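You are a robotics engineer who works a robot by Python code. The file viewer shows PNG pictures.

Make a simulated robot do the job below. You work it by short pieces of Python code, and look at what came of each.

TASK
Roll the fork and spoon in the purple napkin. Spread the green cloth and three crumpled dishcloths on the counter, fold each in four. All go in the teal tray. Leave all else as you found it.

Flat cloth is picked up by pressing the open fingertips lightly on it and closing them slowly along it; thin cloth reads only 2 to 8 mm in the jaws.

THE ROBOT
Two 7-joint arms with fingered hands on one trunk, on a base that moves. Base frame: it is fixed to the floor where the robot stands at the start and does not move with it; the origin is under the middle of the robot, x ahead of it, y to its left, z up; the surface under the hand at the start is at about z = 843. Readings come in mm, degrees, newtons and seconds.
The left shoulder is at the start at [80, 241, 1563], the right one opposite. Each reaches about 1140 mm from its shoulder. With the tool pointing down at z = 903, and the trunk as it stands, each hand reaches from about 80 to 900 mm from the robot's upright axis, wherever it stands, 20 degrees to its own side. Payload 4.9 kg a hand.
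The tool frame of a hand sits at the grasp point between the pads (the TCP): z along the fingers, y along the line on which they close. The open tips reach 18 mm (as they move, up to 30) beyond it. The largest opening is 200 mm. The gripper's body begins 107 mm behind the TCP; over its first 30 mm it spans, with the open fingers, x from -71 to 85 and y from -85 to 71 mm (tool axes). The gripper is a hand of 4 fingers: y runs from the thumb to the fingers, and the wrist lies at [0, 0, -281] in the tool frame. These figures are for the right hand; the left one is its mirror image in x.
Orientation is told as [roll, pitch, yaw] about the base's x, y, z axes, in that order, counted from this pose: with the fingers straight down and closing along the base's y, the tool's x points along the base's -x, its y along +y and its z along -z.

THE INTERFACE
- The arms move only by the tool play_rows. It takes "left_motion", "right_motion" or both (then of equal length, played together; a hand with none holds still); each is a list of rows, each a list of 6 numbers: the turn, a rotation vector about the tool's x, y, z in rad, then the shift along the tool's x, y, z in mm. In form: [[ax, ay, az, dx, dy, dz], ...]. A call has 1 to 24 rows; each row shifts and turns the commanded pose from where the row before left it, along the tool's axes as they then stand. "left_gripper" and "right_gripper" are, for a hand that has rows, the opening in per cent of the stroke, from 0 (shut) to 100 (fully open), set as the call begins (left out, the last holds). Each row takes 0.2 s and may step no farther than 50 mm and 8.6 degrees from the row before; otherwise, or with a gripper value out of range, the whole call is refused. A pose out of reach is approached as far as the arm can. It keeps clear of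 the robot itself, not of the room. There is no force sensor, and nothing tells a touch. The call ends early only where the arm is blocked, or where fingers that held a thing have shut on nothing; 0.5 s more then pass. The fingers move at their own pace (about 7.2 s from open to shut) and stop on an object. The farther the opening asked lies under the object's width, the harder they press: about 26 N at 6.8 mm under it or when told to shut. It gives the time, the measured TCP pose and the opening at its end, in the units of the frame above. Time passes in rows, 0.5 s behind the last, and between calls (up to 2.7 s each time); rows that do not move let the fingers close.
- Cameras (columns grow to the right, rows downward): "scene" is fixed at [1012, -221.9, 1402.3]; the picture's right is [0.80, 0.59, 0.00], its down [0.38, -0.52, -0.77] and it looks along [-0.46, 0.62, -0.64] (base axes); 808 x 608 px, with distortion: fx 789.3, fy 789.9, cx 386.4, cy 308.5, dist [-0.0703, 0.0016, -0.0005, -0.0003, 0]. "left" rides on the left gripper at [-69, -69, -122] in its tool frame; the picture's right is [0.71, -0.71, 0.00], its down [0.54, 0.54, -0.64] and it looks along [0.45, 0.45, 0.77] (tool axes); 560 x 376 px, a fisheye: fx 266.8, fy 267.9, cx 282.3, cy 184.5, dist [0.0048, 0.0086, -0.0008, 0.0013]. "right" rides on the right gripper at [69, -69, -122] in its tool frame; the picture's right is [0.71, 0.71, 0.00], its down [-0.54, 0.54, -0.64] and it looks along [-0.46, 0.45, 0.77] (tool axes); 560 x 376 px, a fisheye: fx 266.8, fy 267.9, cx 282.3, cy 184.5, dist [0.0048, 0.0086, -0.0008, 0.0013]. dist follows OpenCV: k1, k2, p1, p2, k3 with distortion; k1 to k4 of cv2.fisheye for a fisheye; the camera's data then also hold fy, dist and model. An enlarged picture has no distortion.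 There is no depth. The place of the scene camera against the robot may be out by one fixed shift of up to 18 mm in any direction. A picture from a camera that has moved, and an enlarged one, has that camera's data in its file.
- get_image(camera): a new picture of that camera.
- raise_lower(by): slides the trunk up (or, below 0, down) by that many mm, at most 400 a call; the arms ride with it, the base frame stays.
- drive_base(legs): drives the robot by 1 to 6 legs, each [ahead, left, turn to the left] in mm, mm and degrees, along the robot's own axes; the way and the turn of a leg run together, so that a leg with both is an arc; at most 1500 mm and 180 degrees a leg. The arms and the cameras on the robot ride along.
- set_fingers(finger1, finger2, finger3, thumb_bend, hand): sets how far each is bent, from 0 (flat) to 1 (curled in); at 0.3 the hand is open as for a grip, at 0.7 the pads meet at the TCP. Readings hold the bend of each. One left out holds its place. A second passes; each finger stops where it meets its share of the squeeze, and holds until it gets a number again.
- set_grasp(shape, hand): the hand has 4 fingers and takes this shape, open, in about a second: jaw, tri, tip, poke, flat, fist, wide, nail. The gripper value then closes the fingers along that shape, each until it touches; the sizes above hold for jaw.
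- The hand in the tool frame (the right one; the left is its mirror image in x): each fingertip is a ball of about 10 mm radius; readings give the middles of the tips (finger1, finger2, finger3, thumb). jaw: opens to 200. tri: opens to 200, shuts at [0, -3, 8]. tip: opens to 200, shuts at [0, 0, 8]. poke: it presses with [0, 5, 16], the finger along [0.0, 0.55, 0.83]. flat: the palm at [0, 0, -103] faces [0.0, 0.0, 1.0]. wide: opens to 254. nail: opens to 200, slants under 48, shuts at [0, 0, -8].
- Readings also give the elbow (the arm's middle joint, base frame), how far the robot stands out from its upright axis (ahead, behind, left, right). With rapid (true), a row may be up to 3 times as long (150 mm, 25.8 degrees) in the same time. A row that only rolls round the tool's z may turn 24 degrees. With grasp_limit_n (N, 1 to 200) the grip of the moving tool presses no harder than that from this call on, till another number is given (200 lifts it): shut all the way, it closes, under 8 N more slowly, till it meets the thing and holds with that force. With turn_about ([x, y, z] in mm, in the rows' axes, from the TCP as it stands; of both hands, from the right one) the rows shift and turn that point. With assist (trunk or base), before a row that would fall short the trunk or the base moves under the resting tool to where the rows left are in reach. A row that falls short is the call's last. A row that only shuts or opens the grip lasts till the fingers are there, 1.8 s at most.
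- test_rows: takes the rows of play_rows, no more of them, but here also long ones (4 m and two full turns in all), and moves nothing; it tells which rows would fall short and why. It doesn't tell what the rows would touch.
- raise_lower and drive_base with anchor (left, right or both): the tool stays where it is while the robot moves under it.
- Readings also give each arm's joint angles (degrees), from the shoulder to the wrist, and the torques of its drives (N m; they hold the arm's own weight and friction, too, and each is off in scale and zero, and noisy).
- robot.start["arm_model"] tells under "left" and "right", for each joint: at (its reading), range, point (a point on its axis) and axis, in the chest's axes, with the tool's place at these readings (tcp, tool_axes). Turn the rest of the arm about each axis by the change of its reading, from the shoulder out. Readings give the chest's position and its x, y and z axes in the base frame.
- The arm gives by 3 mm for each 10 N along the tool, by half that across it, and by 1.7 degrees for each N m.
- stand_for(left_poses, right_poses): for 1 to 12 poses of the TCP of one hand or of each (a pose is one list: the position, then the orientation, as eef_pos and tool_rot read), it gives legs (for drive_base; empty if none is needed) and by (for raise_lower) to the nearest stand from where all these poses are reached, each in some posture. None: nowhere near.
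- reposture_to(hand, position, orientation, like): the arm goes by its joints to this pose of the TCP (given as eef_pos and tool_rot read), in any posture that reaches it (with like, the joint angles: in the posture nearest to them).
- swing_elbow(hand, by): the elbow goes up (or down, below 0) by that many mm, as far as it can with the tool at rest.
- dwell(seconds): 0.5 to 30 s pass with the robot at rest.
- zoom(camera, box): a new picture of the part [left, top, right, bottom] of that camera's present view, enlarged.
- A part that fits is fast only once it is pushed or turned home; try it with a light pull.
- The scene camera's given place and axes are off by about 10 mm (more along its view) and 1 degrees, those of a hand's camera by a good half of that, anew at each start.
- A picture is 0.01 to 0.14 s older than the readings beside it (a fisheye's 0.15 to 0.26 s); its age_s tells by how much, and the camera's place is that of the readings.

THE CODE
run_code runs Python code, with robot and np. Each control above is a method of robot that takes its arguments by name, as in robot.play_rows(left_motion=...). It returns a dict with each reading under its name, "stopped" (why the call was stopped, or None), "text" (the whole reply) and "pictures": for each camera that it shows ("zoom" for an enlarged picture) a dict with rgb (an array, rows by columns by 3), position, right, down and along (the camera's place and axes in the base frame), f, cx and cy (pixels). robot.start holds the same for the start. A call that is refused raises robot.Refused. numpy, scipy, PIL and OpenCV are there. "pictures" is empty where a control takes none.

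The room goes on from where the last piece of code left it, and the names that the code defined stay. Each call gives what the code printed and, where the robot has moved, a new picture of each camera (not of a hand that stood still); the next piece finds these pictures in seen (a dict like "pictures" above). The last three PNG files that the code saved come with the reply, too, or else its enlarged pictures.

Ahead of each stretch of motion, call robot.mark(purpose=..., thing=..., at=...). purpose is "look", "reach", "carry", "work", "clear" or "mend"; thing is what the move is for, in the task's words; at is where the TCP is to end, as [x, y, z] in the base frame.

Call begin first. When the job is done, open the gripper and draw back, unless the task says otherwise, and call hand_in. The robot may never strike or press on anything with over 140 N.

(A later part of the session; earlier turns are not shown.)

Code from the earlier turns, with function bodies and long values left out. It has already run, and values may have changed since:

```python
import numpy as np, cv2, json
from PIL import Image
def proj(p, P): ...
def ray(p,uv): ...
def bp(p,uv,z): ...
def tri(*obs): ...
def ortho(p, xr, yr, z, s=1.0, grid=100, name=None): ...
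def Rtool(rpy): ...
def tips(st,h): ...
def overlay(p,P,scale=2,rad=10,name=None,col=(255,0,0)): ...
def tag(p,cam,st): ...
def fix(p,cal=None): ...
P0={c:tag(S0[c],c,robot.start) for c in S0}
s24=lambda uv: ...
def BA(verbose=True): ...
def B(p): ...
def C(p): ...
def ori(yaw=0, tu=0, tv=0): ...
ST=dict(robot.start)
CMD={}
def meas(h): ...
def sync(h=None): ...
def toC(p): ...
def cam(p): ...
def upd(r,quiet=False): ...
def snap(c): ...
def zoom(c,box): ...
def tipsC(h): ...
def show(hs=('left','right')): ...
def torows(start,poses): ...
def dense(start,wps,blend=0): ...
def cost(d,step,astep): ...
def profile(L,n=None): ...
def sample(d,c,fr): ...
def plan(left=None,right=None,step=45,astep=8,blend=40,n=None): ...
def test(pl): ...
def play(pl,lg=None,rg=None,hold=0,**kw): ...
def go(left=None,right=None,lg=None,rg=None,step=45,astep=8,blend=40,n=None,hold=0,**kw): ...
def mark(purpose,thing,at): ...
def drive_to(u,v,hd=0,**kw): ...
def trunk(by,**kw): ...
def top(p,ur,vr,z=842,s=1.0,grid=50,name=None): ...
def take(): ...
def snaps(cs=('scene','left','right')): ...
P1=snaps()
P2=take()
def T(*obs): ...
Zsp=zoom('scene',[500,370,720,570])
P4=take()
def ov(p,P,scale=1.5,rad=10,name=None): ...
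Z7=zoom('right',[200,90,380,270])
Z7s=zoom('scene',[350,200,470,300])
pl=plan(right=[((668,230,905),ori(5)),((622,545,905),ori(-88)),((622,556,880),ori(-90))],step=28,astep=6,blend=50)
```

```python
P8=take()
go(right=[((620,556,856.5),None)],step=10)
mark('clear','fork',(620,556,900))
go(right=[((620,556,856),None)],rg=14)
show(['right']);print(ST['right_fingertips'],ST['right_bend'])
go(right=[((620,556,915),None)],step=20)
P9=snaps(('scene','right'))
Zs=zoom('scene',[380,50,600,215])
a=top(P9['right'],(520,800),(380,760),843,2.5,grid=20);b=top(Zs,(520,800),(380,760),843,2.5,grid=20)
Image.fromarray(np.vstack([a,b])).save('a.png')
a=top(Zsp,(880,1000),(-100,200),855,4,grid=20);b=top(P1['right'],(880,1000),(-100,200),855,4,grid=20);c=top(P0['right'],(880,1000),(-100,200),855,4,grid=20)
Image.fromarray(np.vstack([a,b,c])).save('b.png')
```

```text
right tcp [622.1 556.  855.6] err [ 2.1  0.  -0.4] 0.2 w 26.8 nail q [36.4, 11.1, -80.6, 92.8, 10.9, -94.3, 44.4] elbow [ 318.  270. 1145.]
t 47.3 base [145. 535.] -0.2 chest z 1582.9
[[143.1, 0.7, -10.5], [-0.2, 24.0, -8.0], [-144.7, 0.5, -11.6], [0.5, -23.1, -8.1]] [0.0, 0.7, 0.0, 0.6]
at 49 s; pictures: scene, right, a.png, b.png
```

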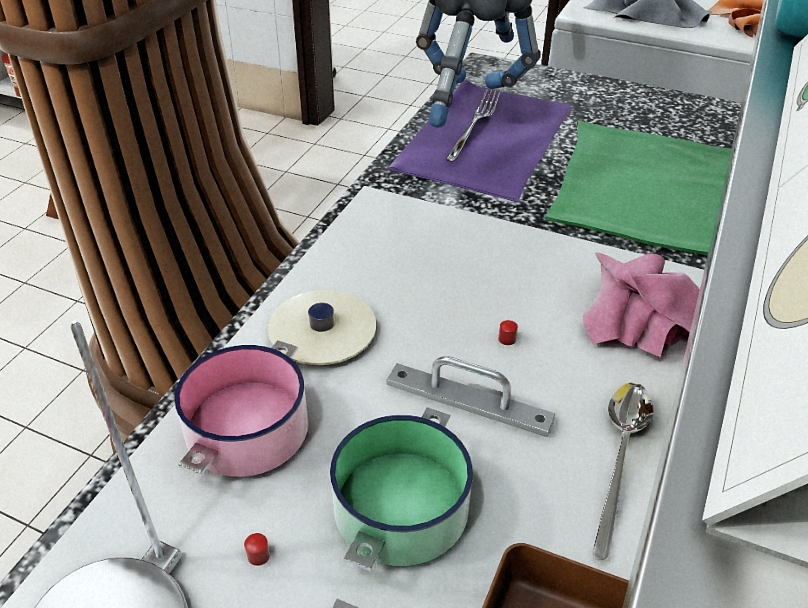

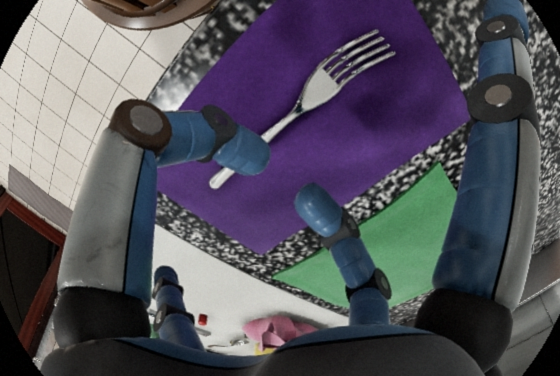

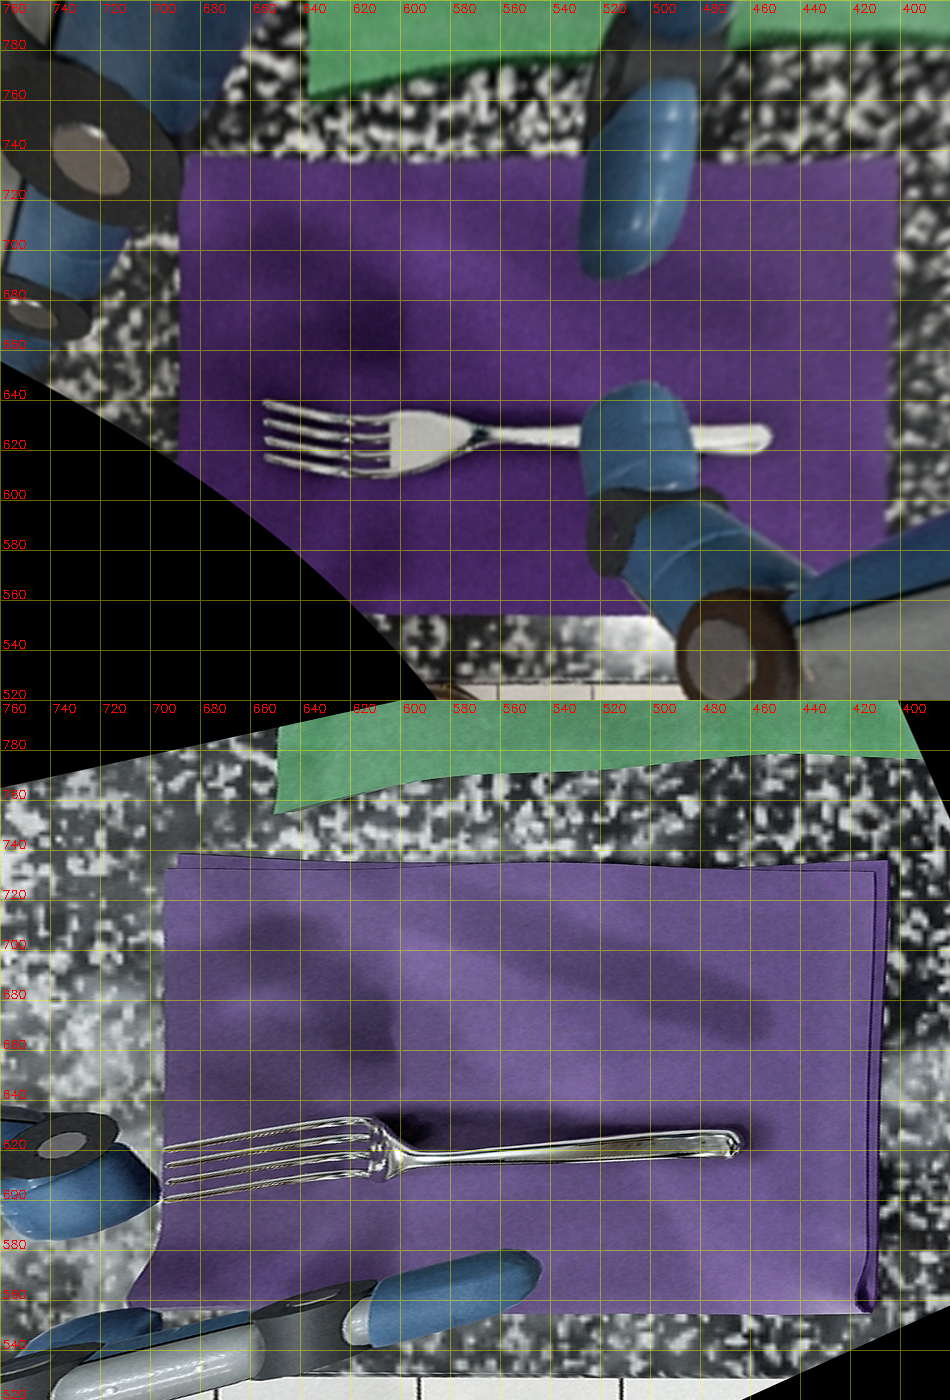

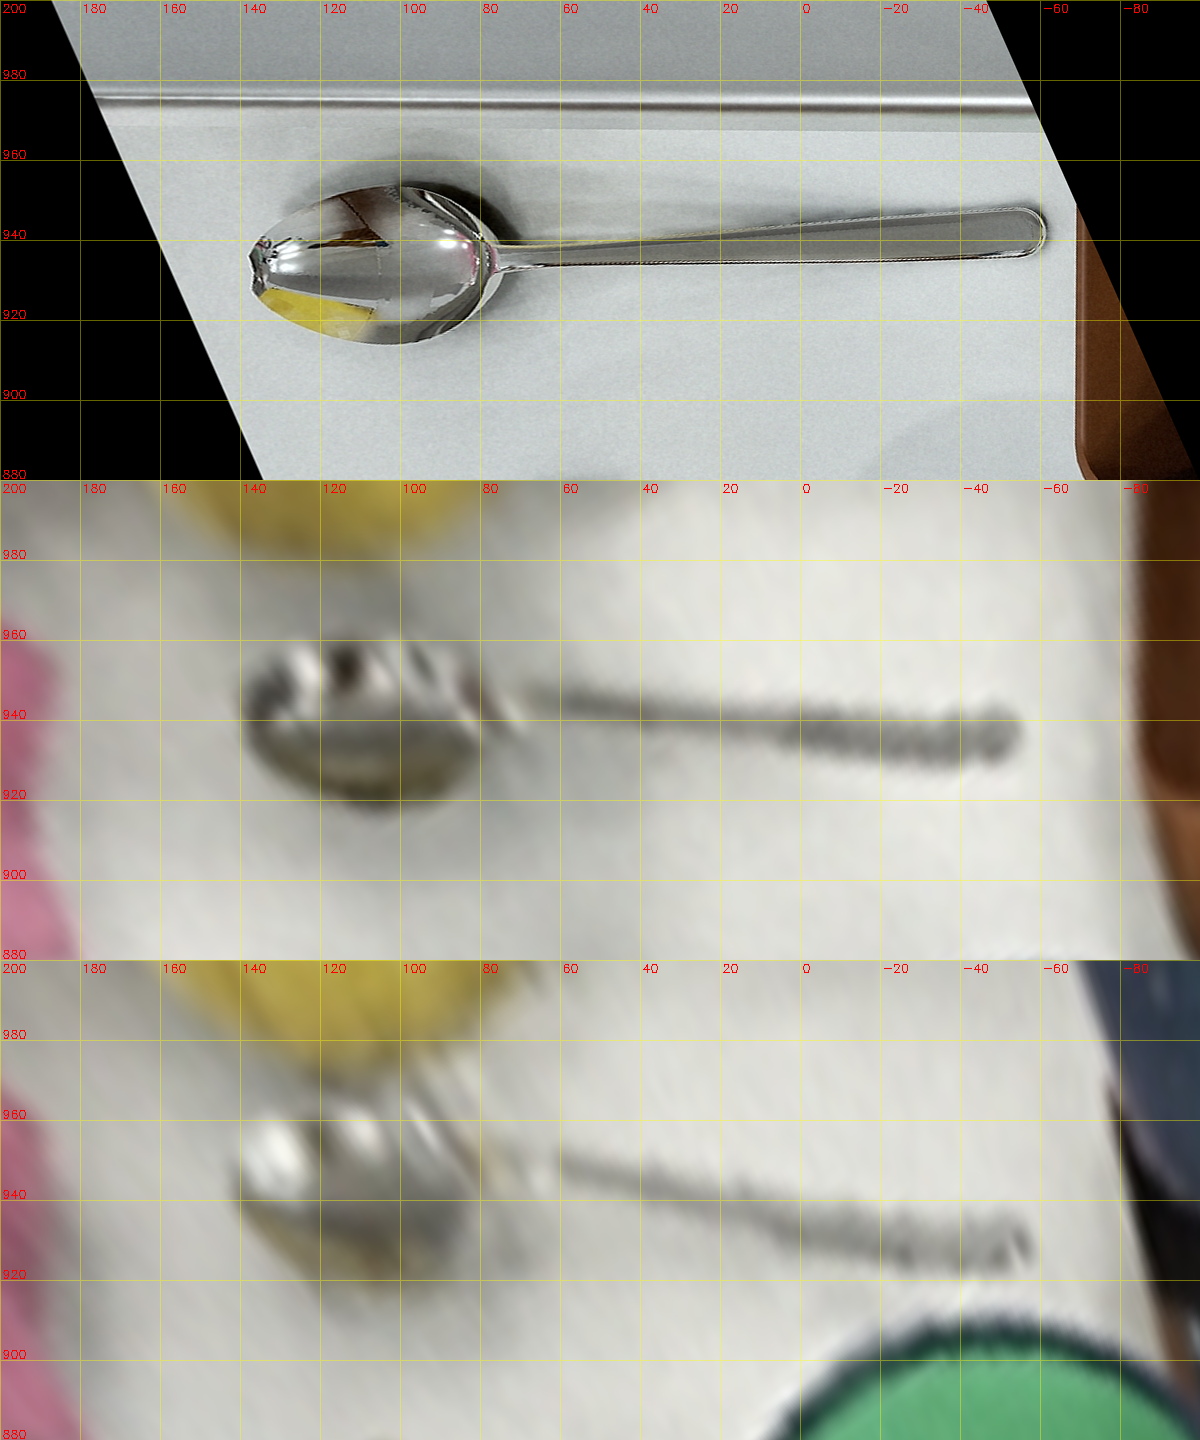

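```python
ims=[]
for z in(843,895):
    ims.append(np.hstack([top(p,(820,1150),(-150,300),z,1.3) for p in(P1['right'],P2['right'],P4['right'])]))
Image.fromarray(np.vstack(ims)).save('a.png')
```

```text
at 49 s; pictures: a.png
```

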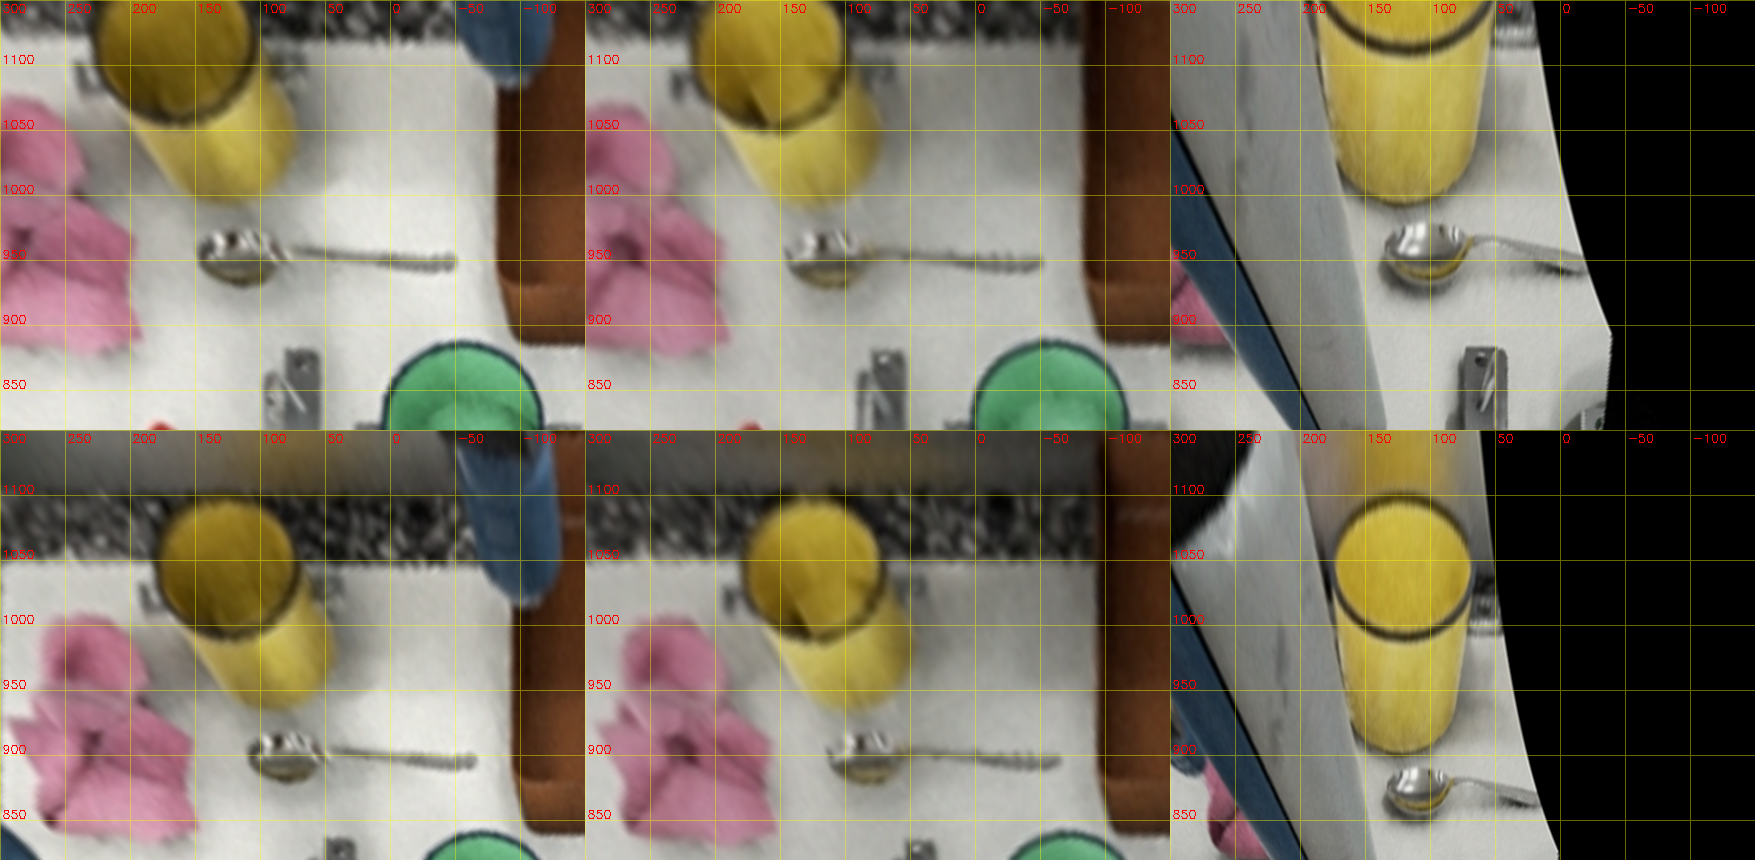

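```python
sync('right')
mark('reach','spoon',(939,66,853))
pl=plan(right=[((700,430,945),ori(-90,3)),((900,90,940),ori(-88,15)),((931,67,884),ori(-88,15))],step=42,blend=70)
print(len(pl['right']));test(pl)
play(pl,rg=9);show(['right'])
Pa=snaps(('scene','right'))
Za1=zoom('right',[170,40,400,270]);Za2=zoom('scene',[520,330,740,560])
a=top(Za1,(890,990),(-20,160),861,5,grid=20);b=top(Za2,(890,990),(-20,160),861,5,grid=20)
Image.fromarray(np.vstack([a,b])).save('a.png')
```

```text
16
every row is in reach
right fingertips at the last pose, as now bent (base frame): [[855.0, 405.0, 893.0], [913.0, 271.0, 897.0], [926.0, 124.0, 897.0], [869.0, 260.0, 885.0]]
right tcp [929.9  66.9 882.6] err [-1.1 -0.1 -1.4] 0.4 w 17.5 nail q [47.5, 40.6, -61.7, 56.7, 35.2, -65.9, -1.2] elbow [ 452.   89. 1256.]
t 52.8 base [145. 535.] -0.2 chest z 1582.4
at 53 s; pictures: scene, right, a.png
```

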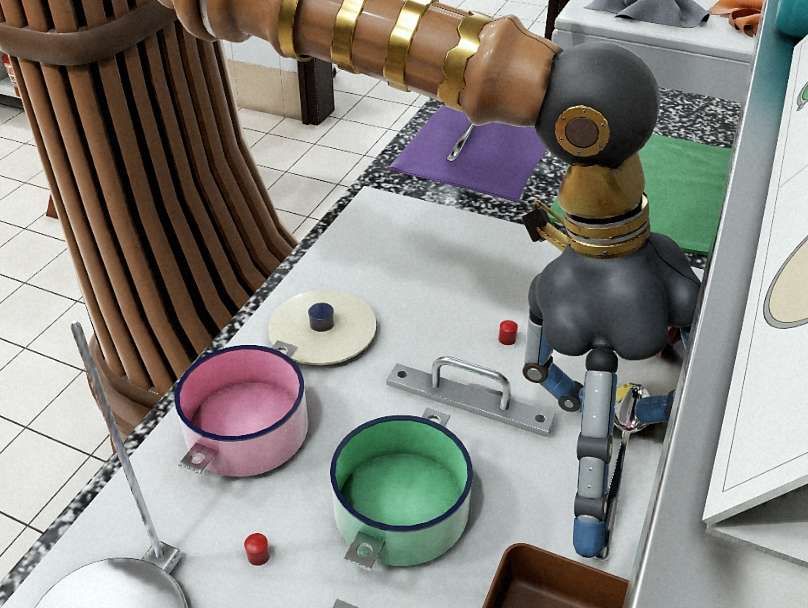

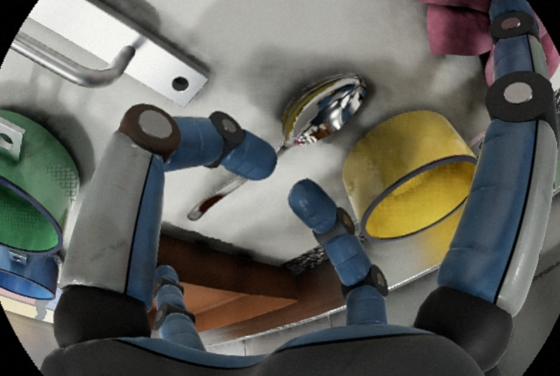

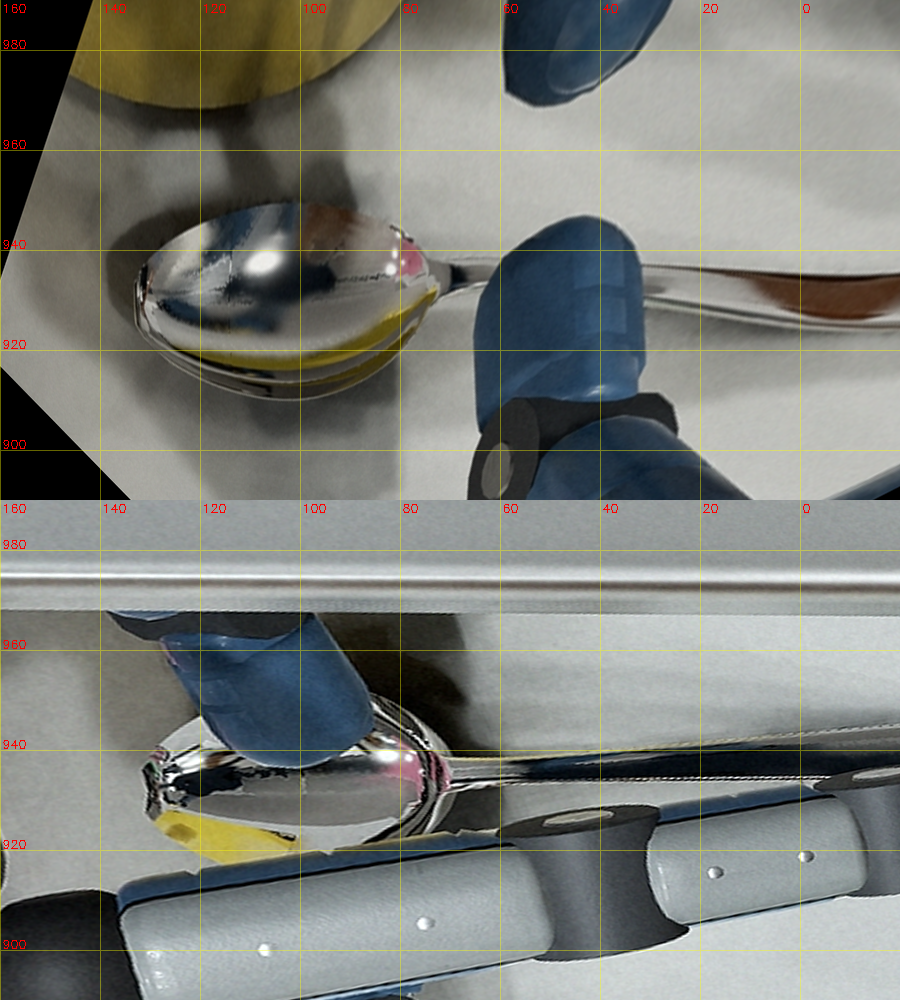

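```python
Zb1=zoom('right',[140,190,320,370]);Zb2=zoom('scene',[470,480,650,608])
Image.fromarray(np.hstack([top(Zb1,(850,1100),(-160,-20),z,3,grid=20) for z in(843,895)]+[top(Zb2,(850,1100),(-160,-20),895,3,grid=20)])).save('a.png')
print(tipsC('right').round())
```

```text
[[922. 213. 894.]
 [945.  68. 894.]
 [931. -79. 896.]
 [909.  66. 886.]]
at 53 s; pictures: a.png
```

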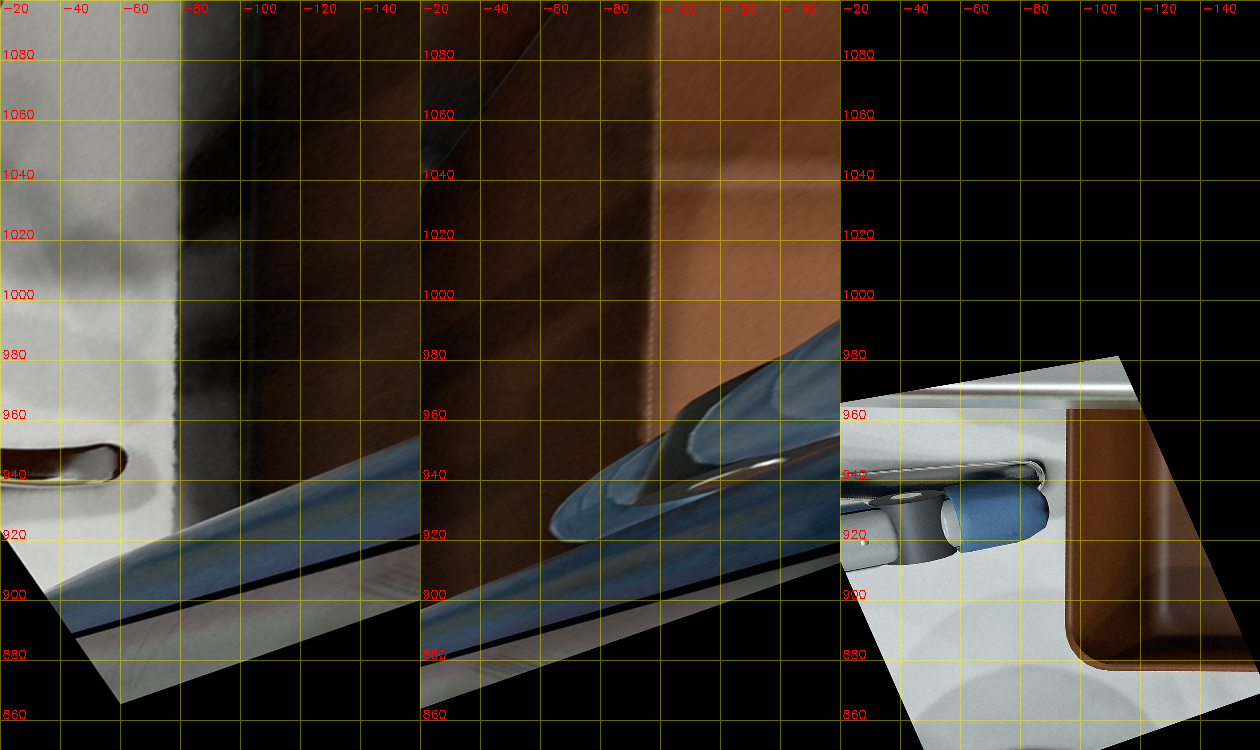

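```python
go(right=[((939.5,66,865),None),((939.5,63,851.5),None)],step=10,blend=0)
show(['right']);print(tipsC('right').round(1))
go(right=[((939.5,63,851.5),None)],rg=0,grasp_limit_n=5)
show(['right']);print(ST['right_fingertips'],ST['right_bend'])
r=upd(robot.set_fingers(finger1=0.0,finger3=0.0,hand='right'));print(r['text'][:200])
show(['right']);print(ST['right_fingertips'],ST['right_bend'])
Z6=zoom('right',[150,20,410,280])
```

```text
right tcp [938.2  62.7 850.7] err [-1.3 -0.3 -0.8] 0.4 w 18.2 nail q [42.7, 42.1, -59.9, 47.1, 37.3, -60.1, -3.9] elbow [ 474.  103. 1264.]
t 54.9 base [145. 535.] -0.2 chest z 1582.4
[[930.6 208.6 862.1]
 [953.8  63.8 862.2]
 [939.2 -83.5 864.3]
 [917.6  62.  854.1]]
right tcp [938.2  62.6 850.6] err [-1.3 -0.4 -0.9] 0.4 w 0.0 nail q [42.7, 42.0, -59.9, 47.1, 37.3, -60.0, -3.9] elbow [ 474.  103. 1264.]
t 56.2 base [145. 535.] -0.2 chest z 1582.4
[[136.3, -0.5, -6.4], [-0.3, 9.8, -6.8], [-136.7, 0.1, -6.5], [-0.1, -11.0, -8.0]] [0.11, 0.74, 0.11, 0.64]
time_s: 57.3
left_eef_pos: [406.1, 1001.4, 1042.5]
left_tool_rot: [9.7, -3.0, -47.8]
left_width: 200.0
left_shape: jaw
left_bend: [0.3, 0.3, 0.3, 0.3]
left_fingertips: [[-110.1, 0.6, 7.5], [-0.1, 109.
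right tcp [938.2  62.5 850.7] err [-1.3 -0.5 -0.8] 0.4 w 121.5 fingers q [42.7, 42.0, -59.9, 47.1, 37.3, -60.0, -3.9] elbow [ 474.  103. 1264.]
t 57.3 base [145. 535.] -0.2 chest z 1582.4
[[136.1, -0.1, -6.5], [0.6, 10.9, -6.8], [-135.0, 0.0, -5.7], [-0.1, -11.0, -8.0]] [0.12, 0.74, 0.13, 0.64]
at 57 s; pictures: scene, right, 088_zoom.png
```

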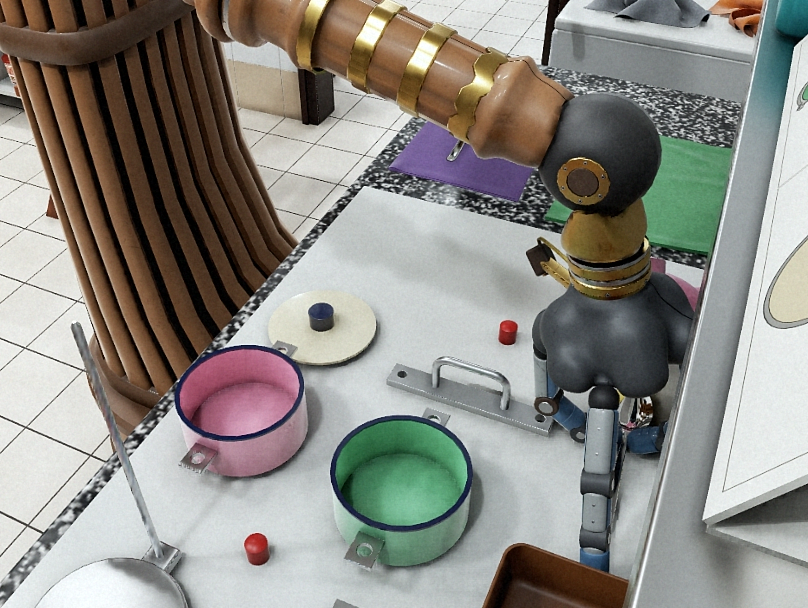

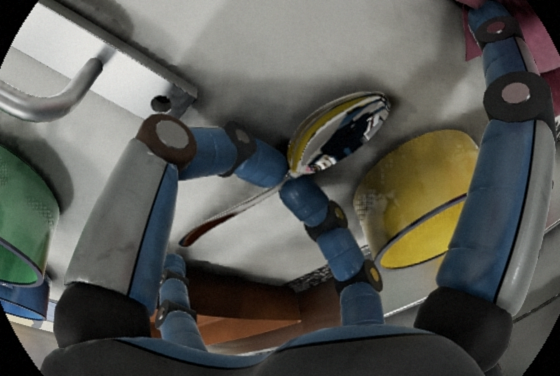

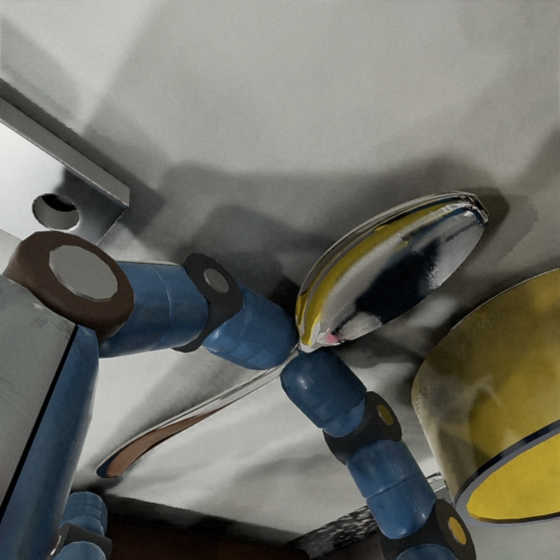

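```python
mark('carry','spoon',(623,560,870))
go(right=[((937,64,870),None),((930,66,890),None)],step=8,blend=10)
show(['right']);print(ST['right_fingertips'],ST['right_bend'])
Z6=zoom('right',[150,20,410,280]);Z6s=zoom('scene',[520,340,740,590])
```

```text
right tcp [928.4  65.4 888.9] err [-1.6 -0.6 -1.1] 0.5 w 121.8 fingers q [48.4, 40.7, -62.4, 58.0, 35.3, -66.7, -0.8] elbow [ 449.   86. 1257.]
t 59.0 base [145. 535.] -0.2 chest z 1583.1
[[136.1, -0.1, -6.5], [0.6, 10.9, -6.8], [-135.0, 0.0, -5.7], [-0.1, -11.0, -8.0]] [0.12, 0.74, 0.13, 0.64]
at 59 s; pictures: scene, right, 091_zoom.png, 092_zoom.png
```

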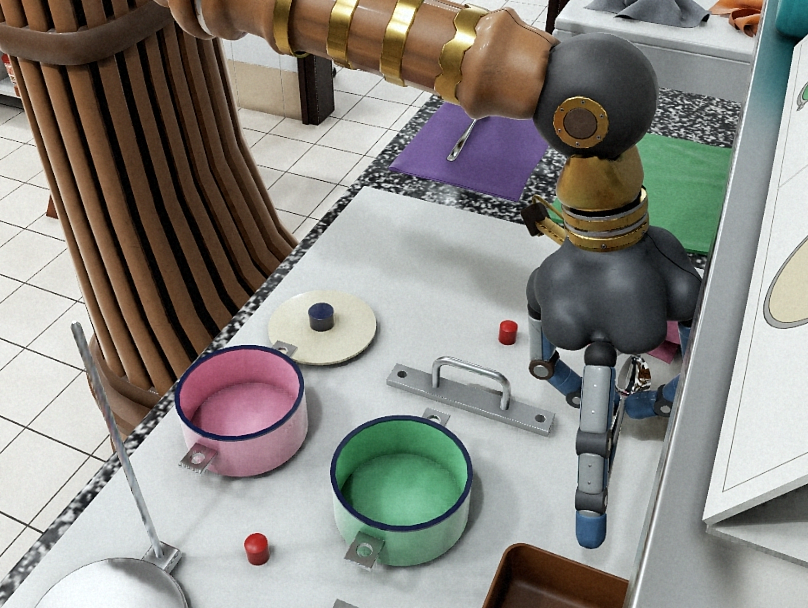

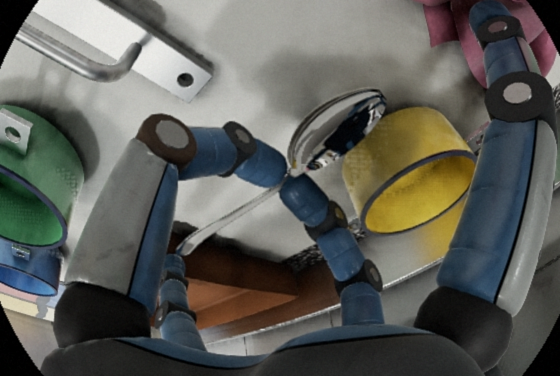

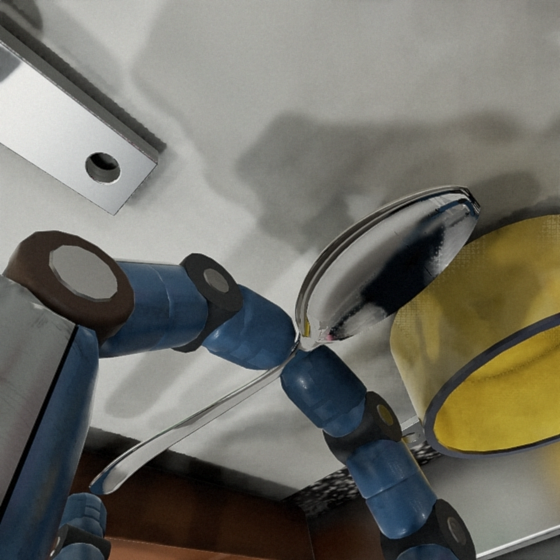

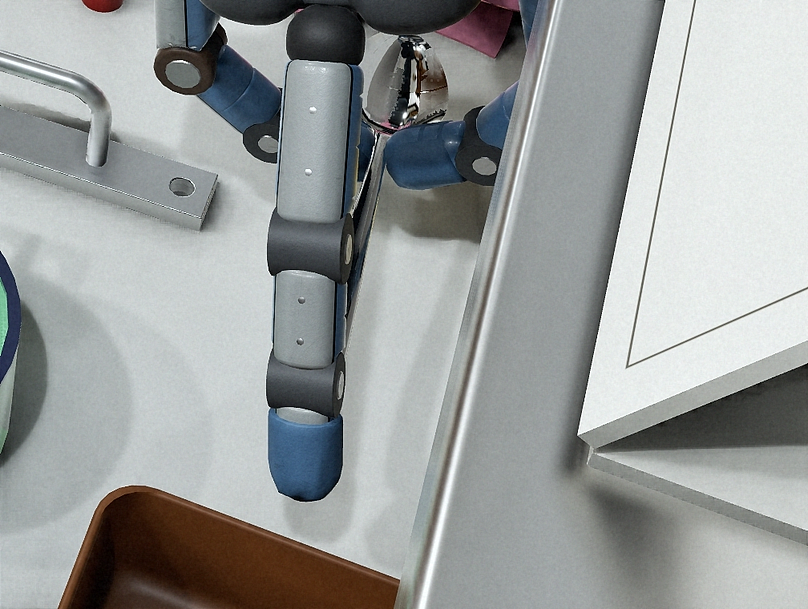

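```python
pl=plan(right=[((900,85,940),ori(-88,15)),((640,545,930),ori(-90,18)),((626,571,885),ori(-90,18))],step=30,blend=70)
print(len(pl['right']));test(pl)
play(pl);show(['right']);print(ST['right_fingertips'])
Z6=zoom('right',[150,0,430,280]);Z6s=zoom('scene',[400,50,560,180])
```

```text
22
every row is in reach
right fingertips at the last pose, as now bent (base frame): [[456.0, 825.0, 891.0], [495.0, 695.0, 895.0], [514.0, 561.0, 890.0], [475.0, 690.0, 888.0]]
right tcp [624.6 573.1 885.2] err [-1.4  2.1  0.2] 0.7 w 121.8 fingers q [77.3, 7.6, -125.0, 102.6, -6.7, -86.3, 47.7] elbow [ 260.  264. 1136.]
t 64.0 base [145. 535.] -0.2 chest z 1582.3
[[136.1, -0.1, -6.5], [0.6, 10.9, -6.8], [-135.0, 0.0, -5.7], [-0.1, -11.0, -8.0]]
at 64 s; pictures: scene, right, 096_zoom.png, 097_zoom.png
```

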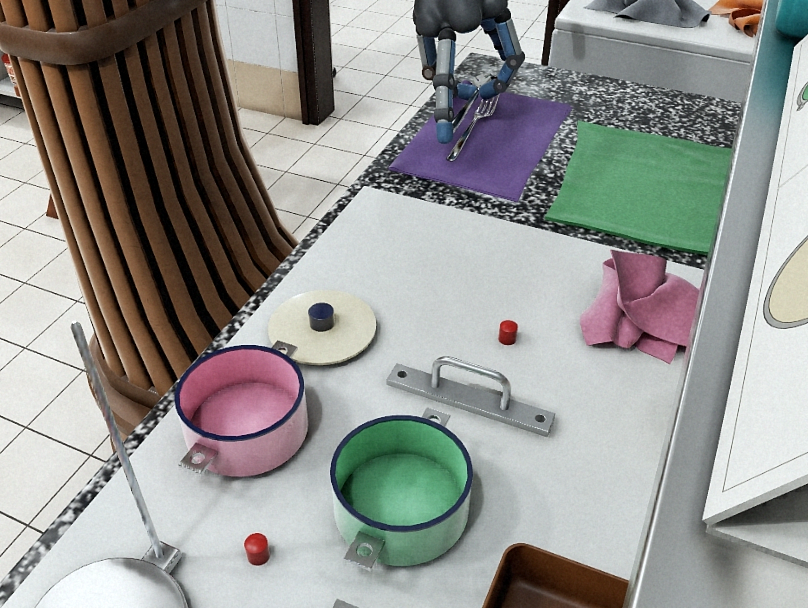

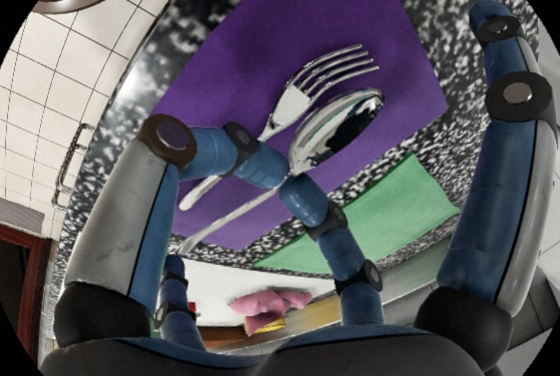

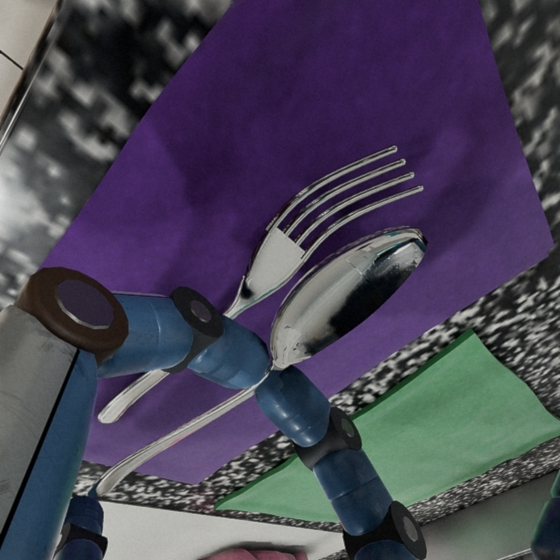

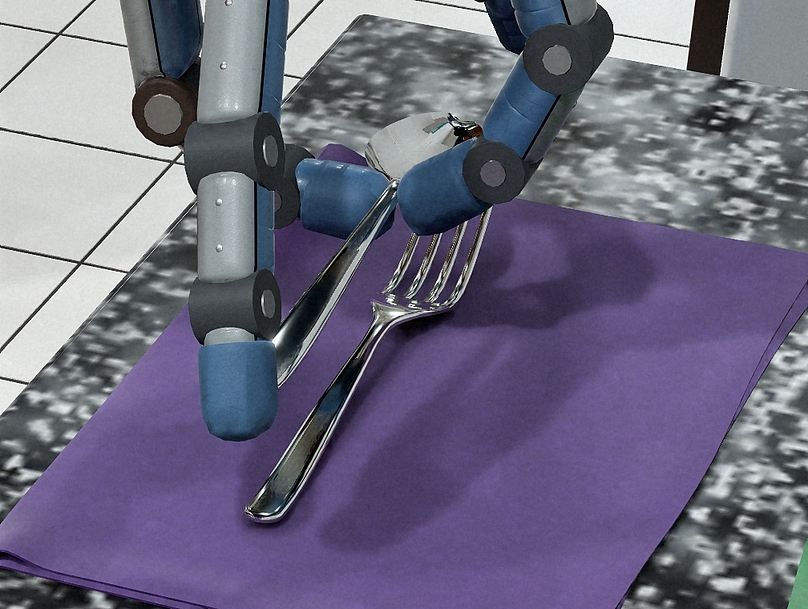

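```python
go(right=[((627.5,569,861),None)],step=8)
show(['right'])
mark('clear','spoon',(627,569,930))
go(right=[((627.5,569,861),None)],rg=13)
show(['right']);print(ST['right_fingertips'])
go(right=[((625,569,905),None)],step=15)
Z6=zoom('right',[150,0,430,280]);Z6s=zoom('scene',[400,50,560,180])
```

```text
right tcp [627.  569.3 861.6] err [-0.5  0.3  0.6] 0.4 w 121.8 fingers q [78.9, 7.8, -126.5, 99.5, -6.9, -82.9, 48.4] elbow [ 259.  263. 1136.]
t 66.0 base [145. 535.] -0.2 chest z 1582.8
right tcp [627.  569.3 861.8] err [-0.5  0.3  0.8] 0.4 w 25.2 nail q [78.9, 7.8, -126.5, 99.5, -6.9, -82.9, 48.4] elbow [ 259.  263. 1136.]
t 67.6 base [145. 535.] -0.2 chest z 1582.8
[[147.2, -0.5, -14.4], [-0.4, 23.1, -7.8], [-145.9, 0.9, -12.2], [0.4, -22.8, -9.0]]
at 69 s; pictures: scene, right, 102_zoom.png, 103_zoom.png
```

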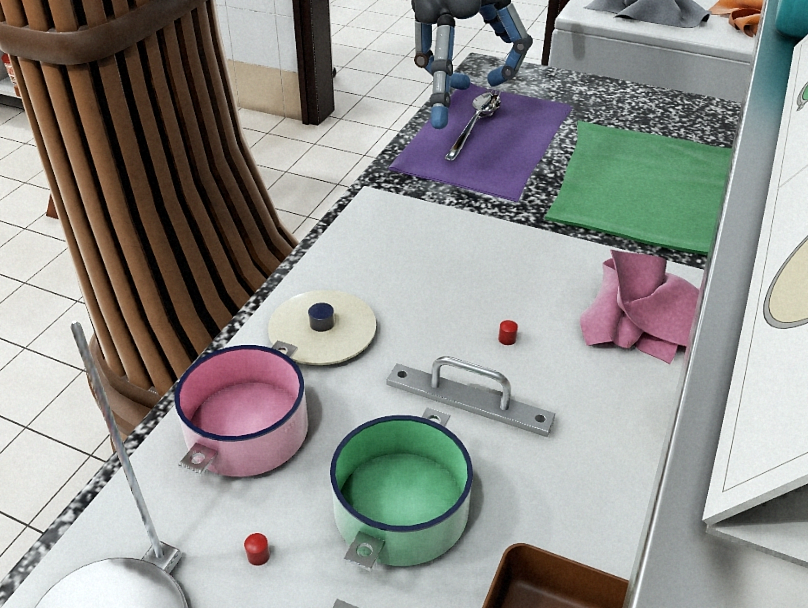

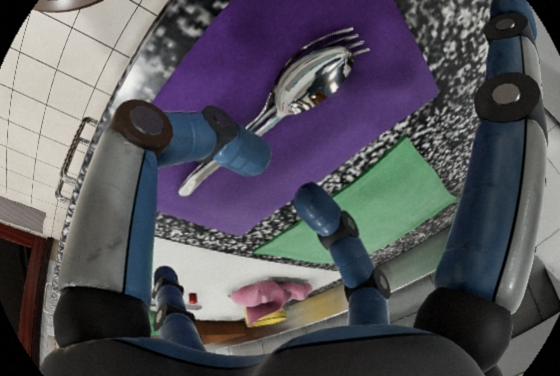

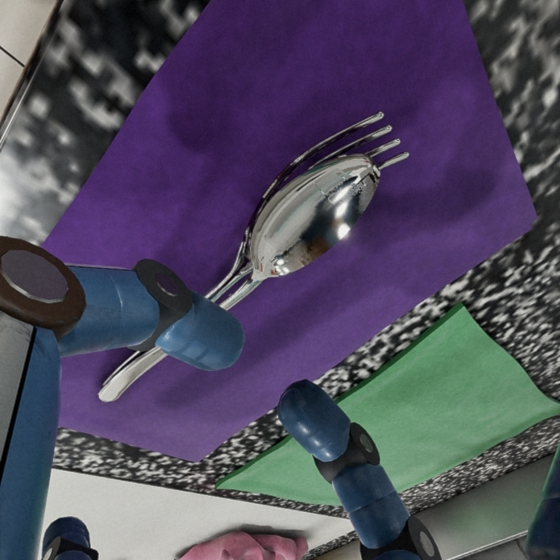

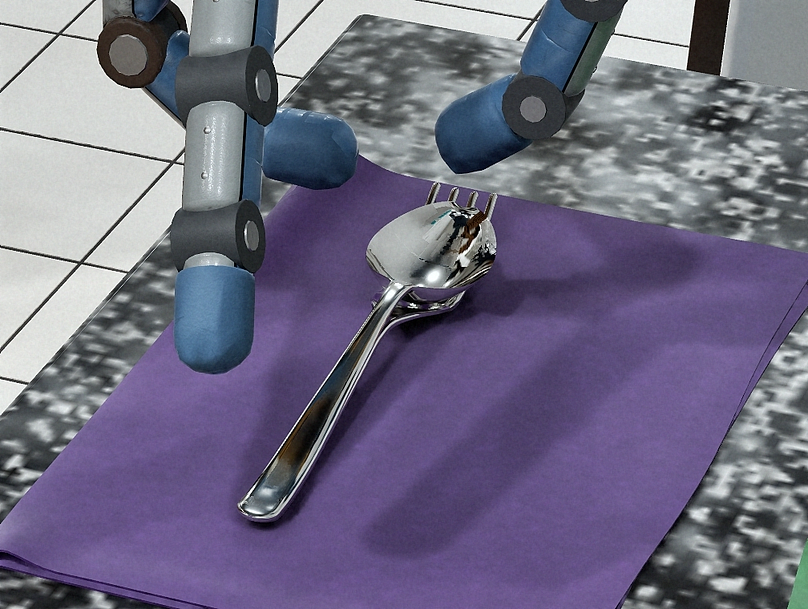

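```python
sync()
mark('reach','purple napkin',(578,432,860))
upd(robot.set_grasp(shape='tip',hand='right'));upd(robot.set_grasp(shape='tip',hand='left'))
pl=plan(left=[((590,720,960),ori(-77)),((578,668,885),ori(-77))],right=[((590,450,915),ori(-79,3)),((578,434,885),ori(-77))],n=24,blend=60)
test(pl)
play(pl,lg=12.5,rg=12.5,grasp_limit_n=200);show()
print(tipsC('left').round(),tipsC('right').round())
Pb=snaps()
a=top(Pb['left'],(500,800),(360,760),843,2,grid=20);b=top(Pb['right'],(500,800),(360,760),843,2,grid=20)
Image.fromarray(np.vstack([a,b])).save('a.png')
```

```text
every row is in reach
left fingertips at the last pose, as now bent (base frame): [[482.0, 648.0, 895.0], [520.0, 824.0, 877.0], [359.0, 905.0, 895.0], [321.0, 729.0, 877.0]]
right fingertips at the last pose, as now bent (base frame): [[408.0, 680.0, 897.0], [570.0, 596.0, 877.0], [533.0, 417.0, 899.0], [371.0, 501.0, 877.0]]
left tcp [578.5 666.9 885.2] err [ 0.5 -1.1  0.2] 0.1 w 24.5 tip q [1.2, -11.4, -14.7, 110.9, -2.9, -99.8, 25.9] elbow [ 173.  763. 1137.]
right tcp [578.2 433.8 884.6] err [ 0.2 -0.2 -0.4] 0.4 w 24.8 tip q [84.8, 20.7, -124.8, 109.3, 16.5, -96.6, 30.4] elbow [ 265.  159. 1157.]
t 76.7 base [145. 535.] -0.2 chest z 1583.3
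[[611. 525. 898.]
 [600. 672. 877.]
 [546. 809. 898.]
 [557. 663. 878.]] [[545. 573. 894.]
 [600. 439. 876.]
 [612. 291. 899.]
 [557. 429. 877.]]
at 77 s; pictures: scene, right, left, a.png
```

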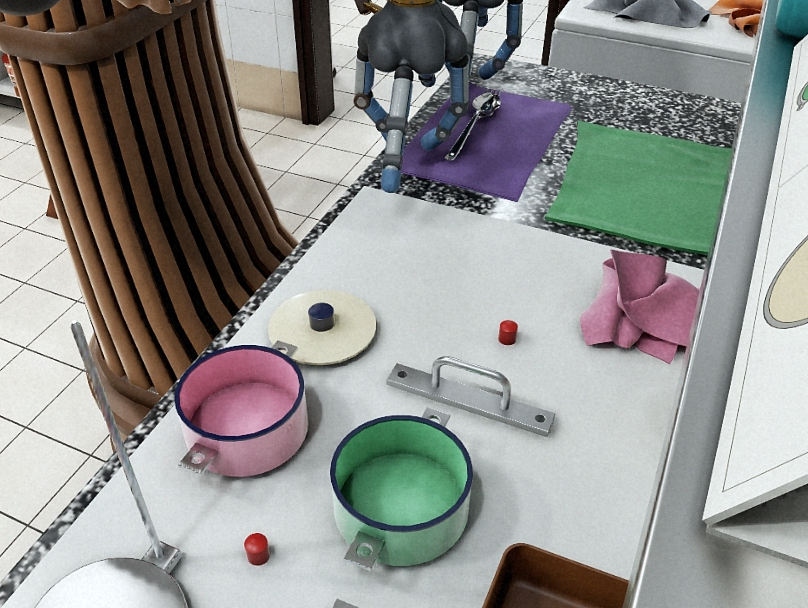

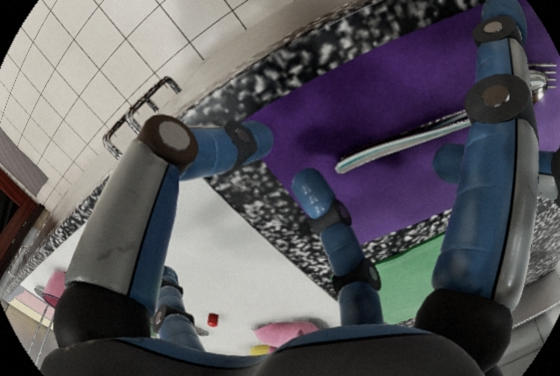

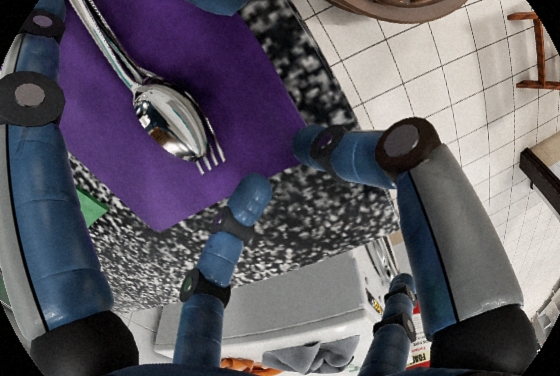

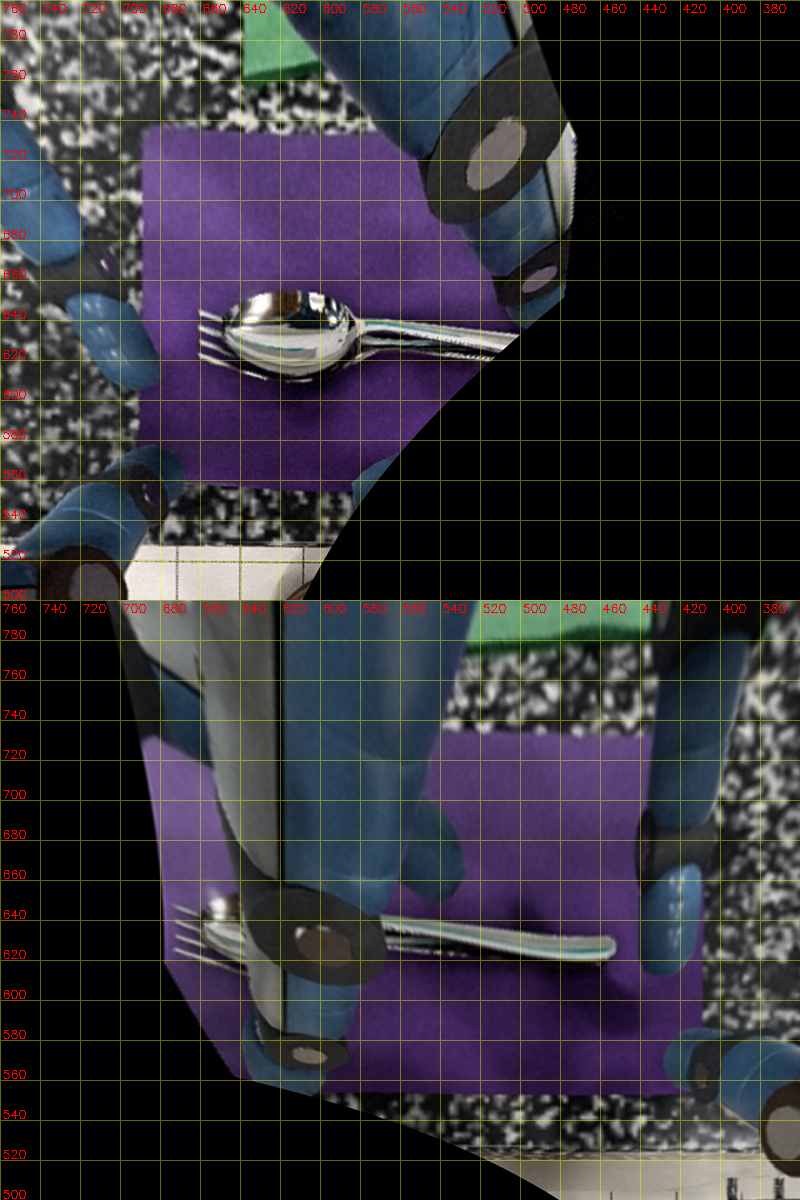

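```python
def rd():
    for h in('left','right'):
        p,R=meas(h);print(h,p.round(1),'err',(p-CMD[h][0]).round(1),'w',ST[h+'_width'],ST[h+'_fingertips'],ST[h+'_bend'])
mark('work','purple napkin',(576,432,859))
go(left=[((577,668,859),None)],right=[((576,432,859),None)],step=8);rd()
go(left=[((577,668,859),None)],right=[((576,432,859),None)],lg=0,rg=0);rd()
go(left=[((578,668,880),None)],right=[((577,432,880),None)],step=8);rd()
Zl=zoom('left',[170,60,390,280]);Zr=zoom('right',[170,60,390,280]);Zs=zoom('scene',[340,40,600,230])
```

```text
left [577.6 667.3 859.7] err [ 0.6 -0.7  0.7] w 25.0 [[-145.8, -0.1, -12.8], [0.5, 22.2, 8.3], [145.6, 0.0, -13.0], [0.5, -21.6, 7.2]] [0.0, 0.65, 0.0, 0.65]
right [576.4 431.5 859.5] err [ 0.4 -0.5  0.5] w 24.8 [[143.3, -0.8, -10.0], [-0.1, 22.0, 8.5], [-146.3, 0.5, -13.2], [-0.2, -21.4, 7.8]] [0.0, 0.65, 0.0, 0.65]
left [577.7 667.1 861.9] err [ 0.7 -0.9  2.9] w 0.0 [[-131.2, -0.1, -1.5], [-0.3, 10.6, 10.3], [131.1, 0.2, -2.2], [-0.2, -6.7, 9.5]] [0.16, 0.69, 0.16, 0.7]
right [576.4 431.8 861.8] err [ 0.4 -0.2  2.8] w 0.0 [[126.8, 0.2, 2.7], [0.9, 4.8, 10.7], [-131.1, -0.3, -3.2], [0.3, -7.1, 10.6]] [0.17, 0.68, 0.16, 0.7]
left [579.  667.2 880.3] err [ 1.  -0.8  0.3] w 0.0 [[-116.1, 0.5, 7.0], [-0.3, 10.6, 10.3], [115.4, 0.4, 6.4], [-0.2, -6.7, 9.5]] [0.26, 0.69, 0.26, 0.7]
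right [577.6 431.6 879.7] err [ 0.6 -0.4 -0.3] w 0.0 [[129.1, -0.2, -0.3], [0.8, 4.9, 10.3], [-116.0, -0.1, 6.2], [0.3, -7.1, 10.6]] [0.16, 0.69, 0.26, 0.7]
at 82 s; pictures: scene, right, left, 116_zoom.png, 117_zoom.png, 118_zoom.png
```

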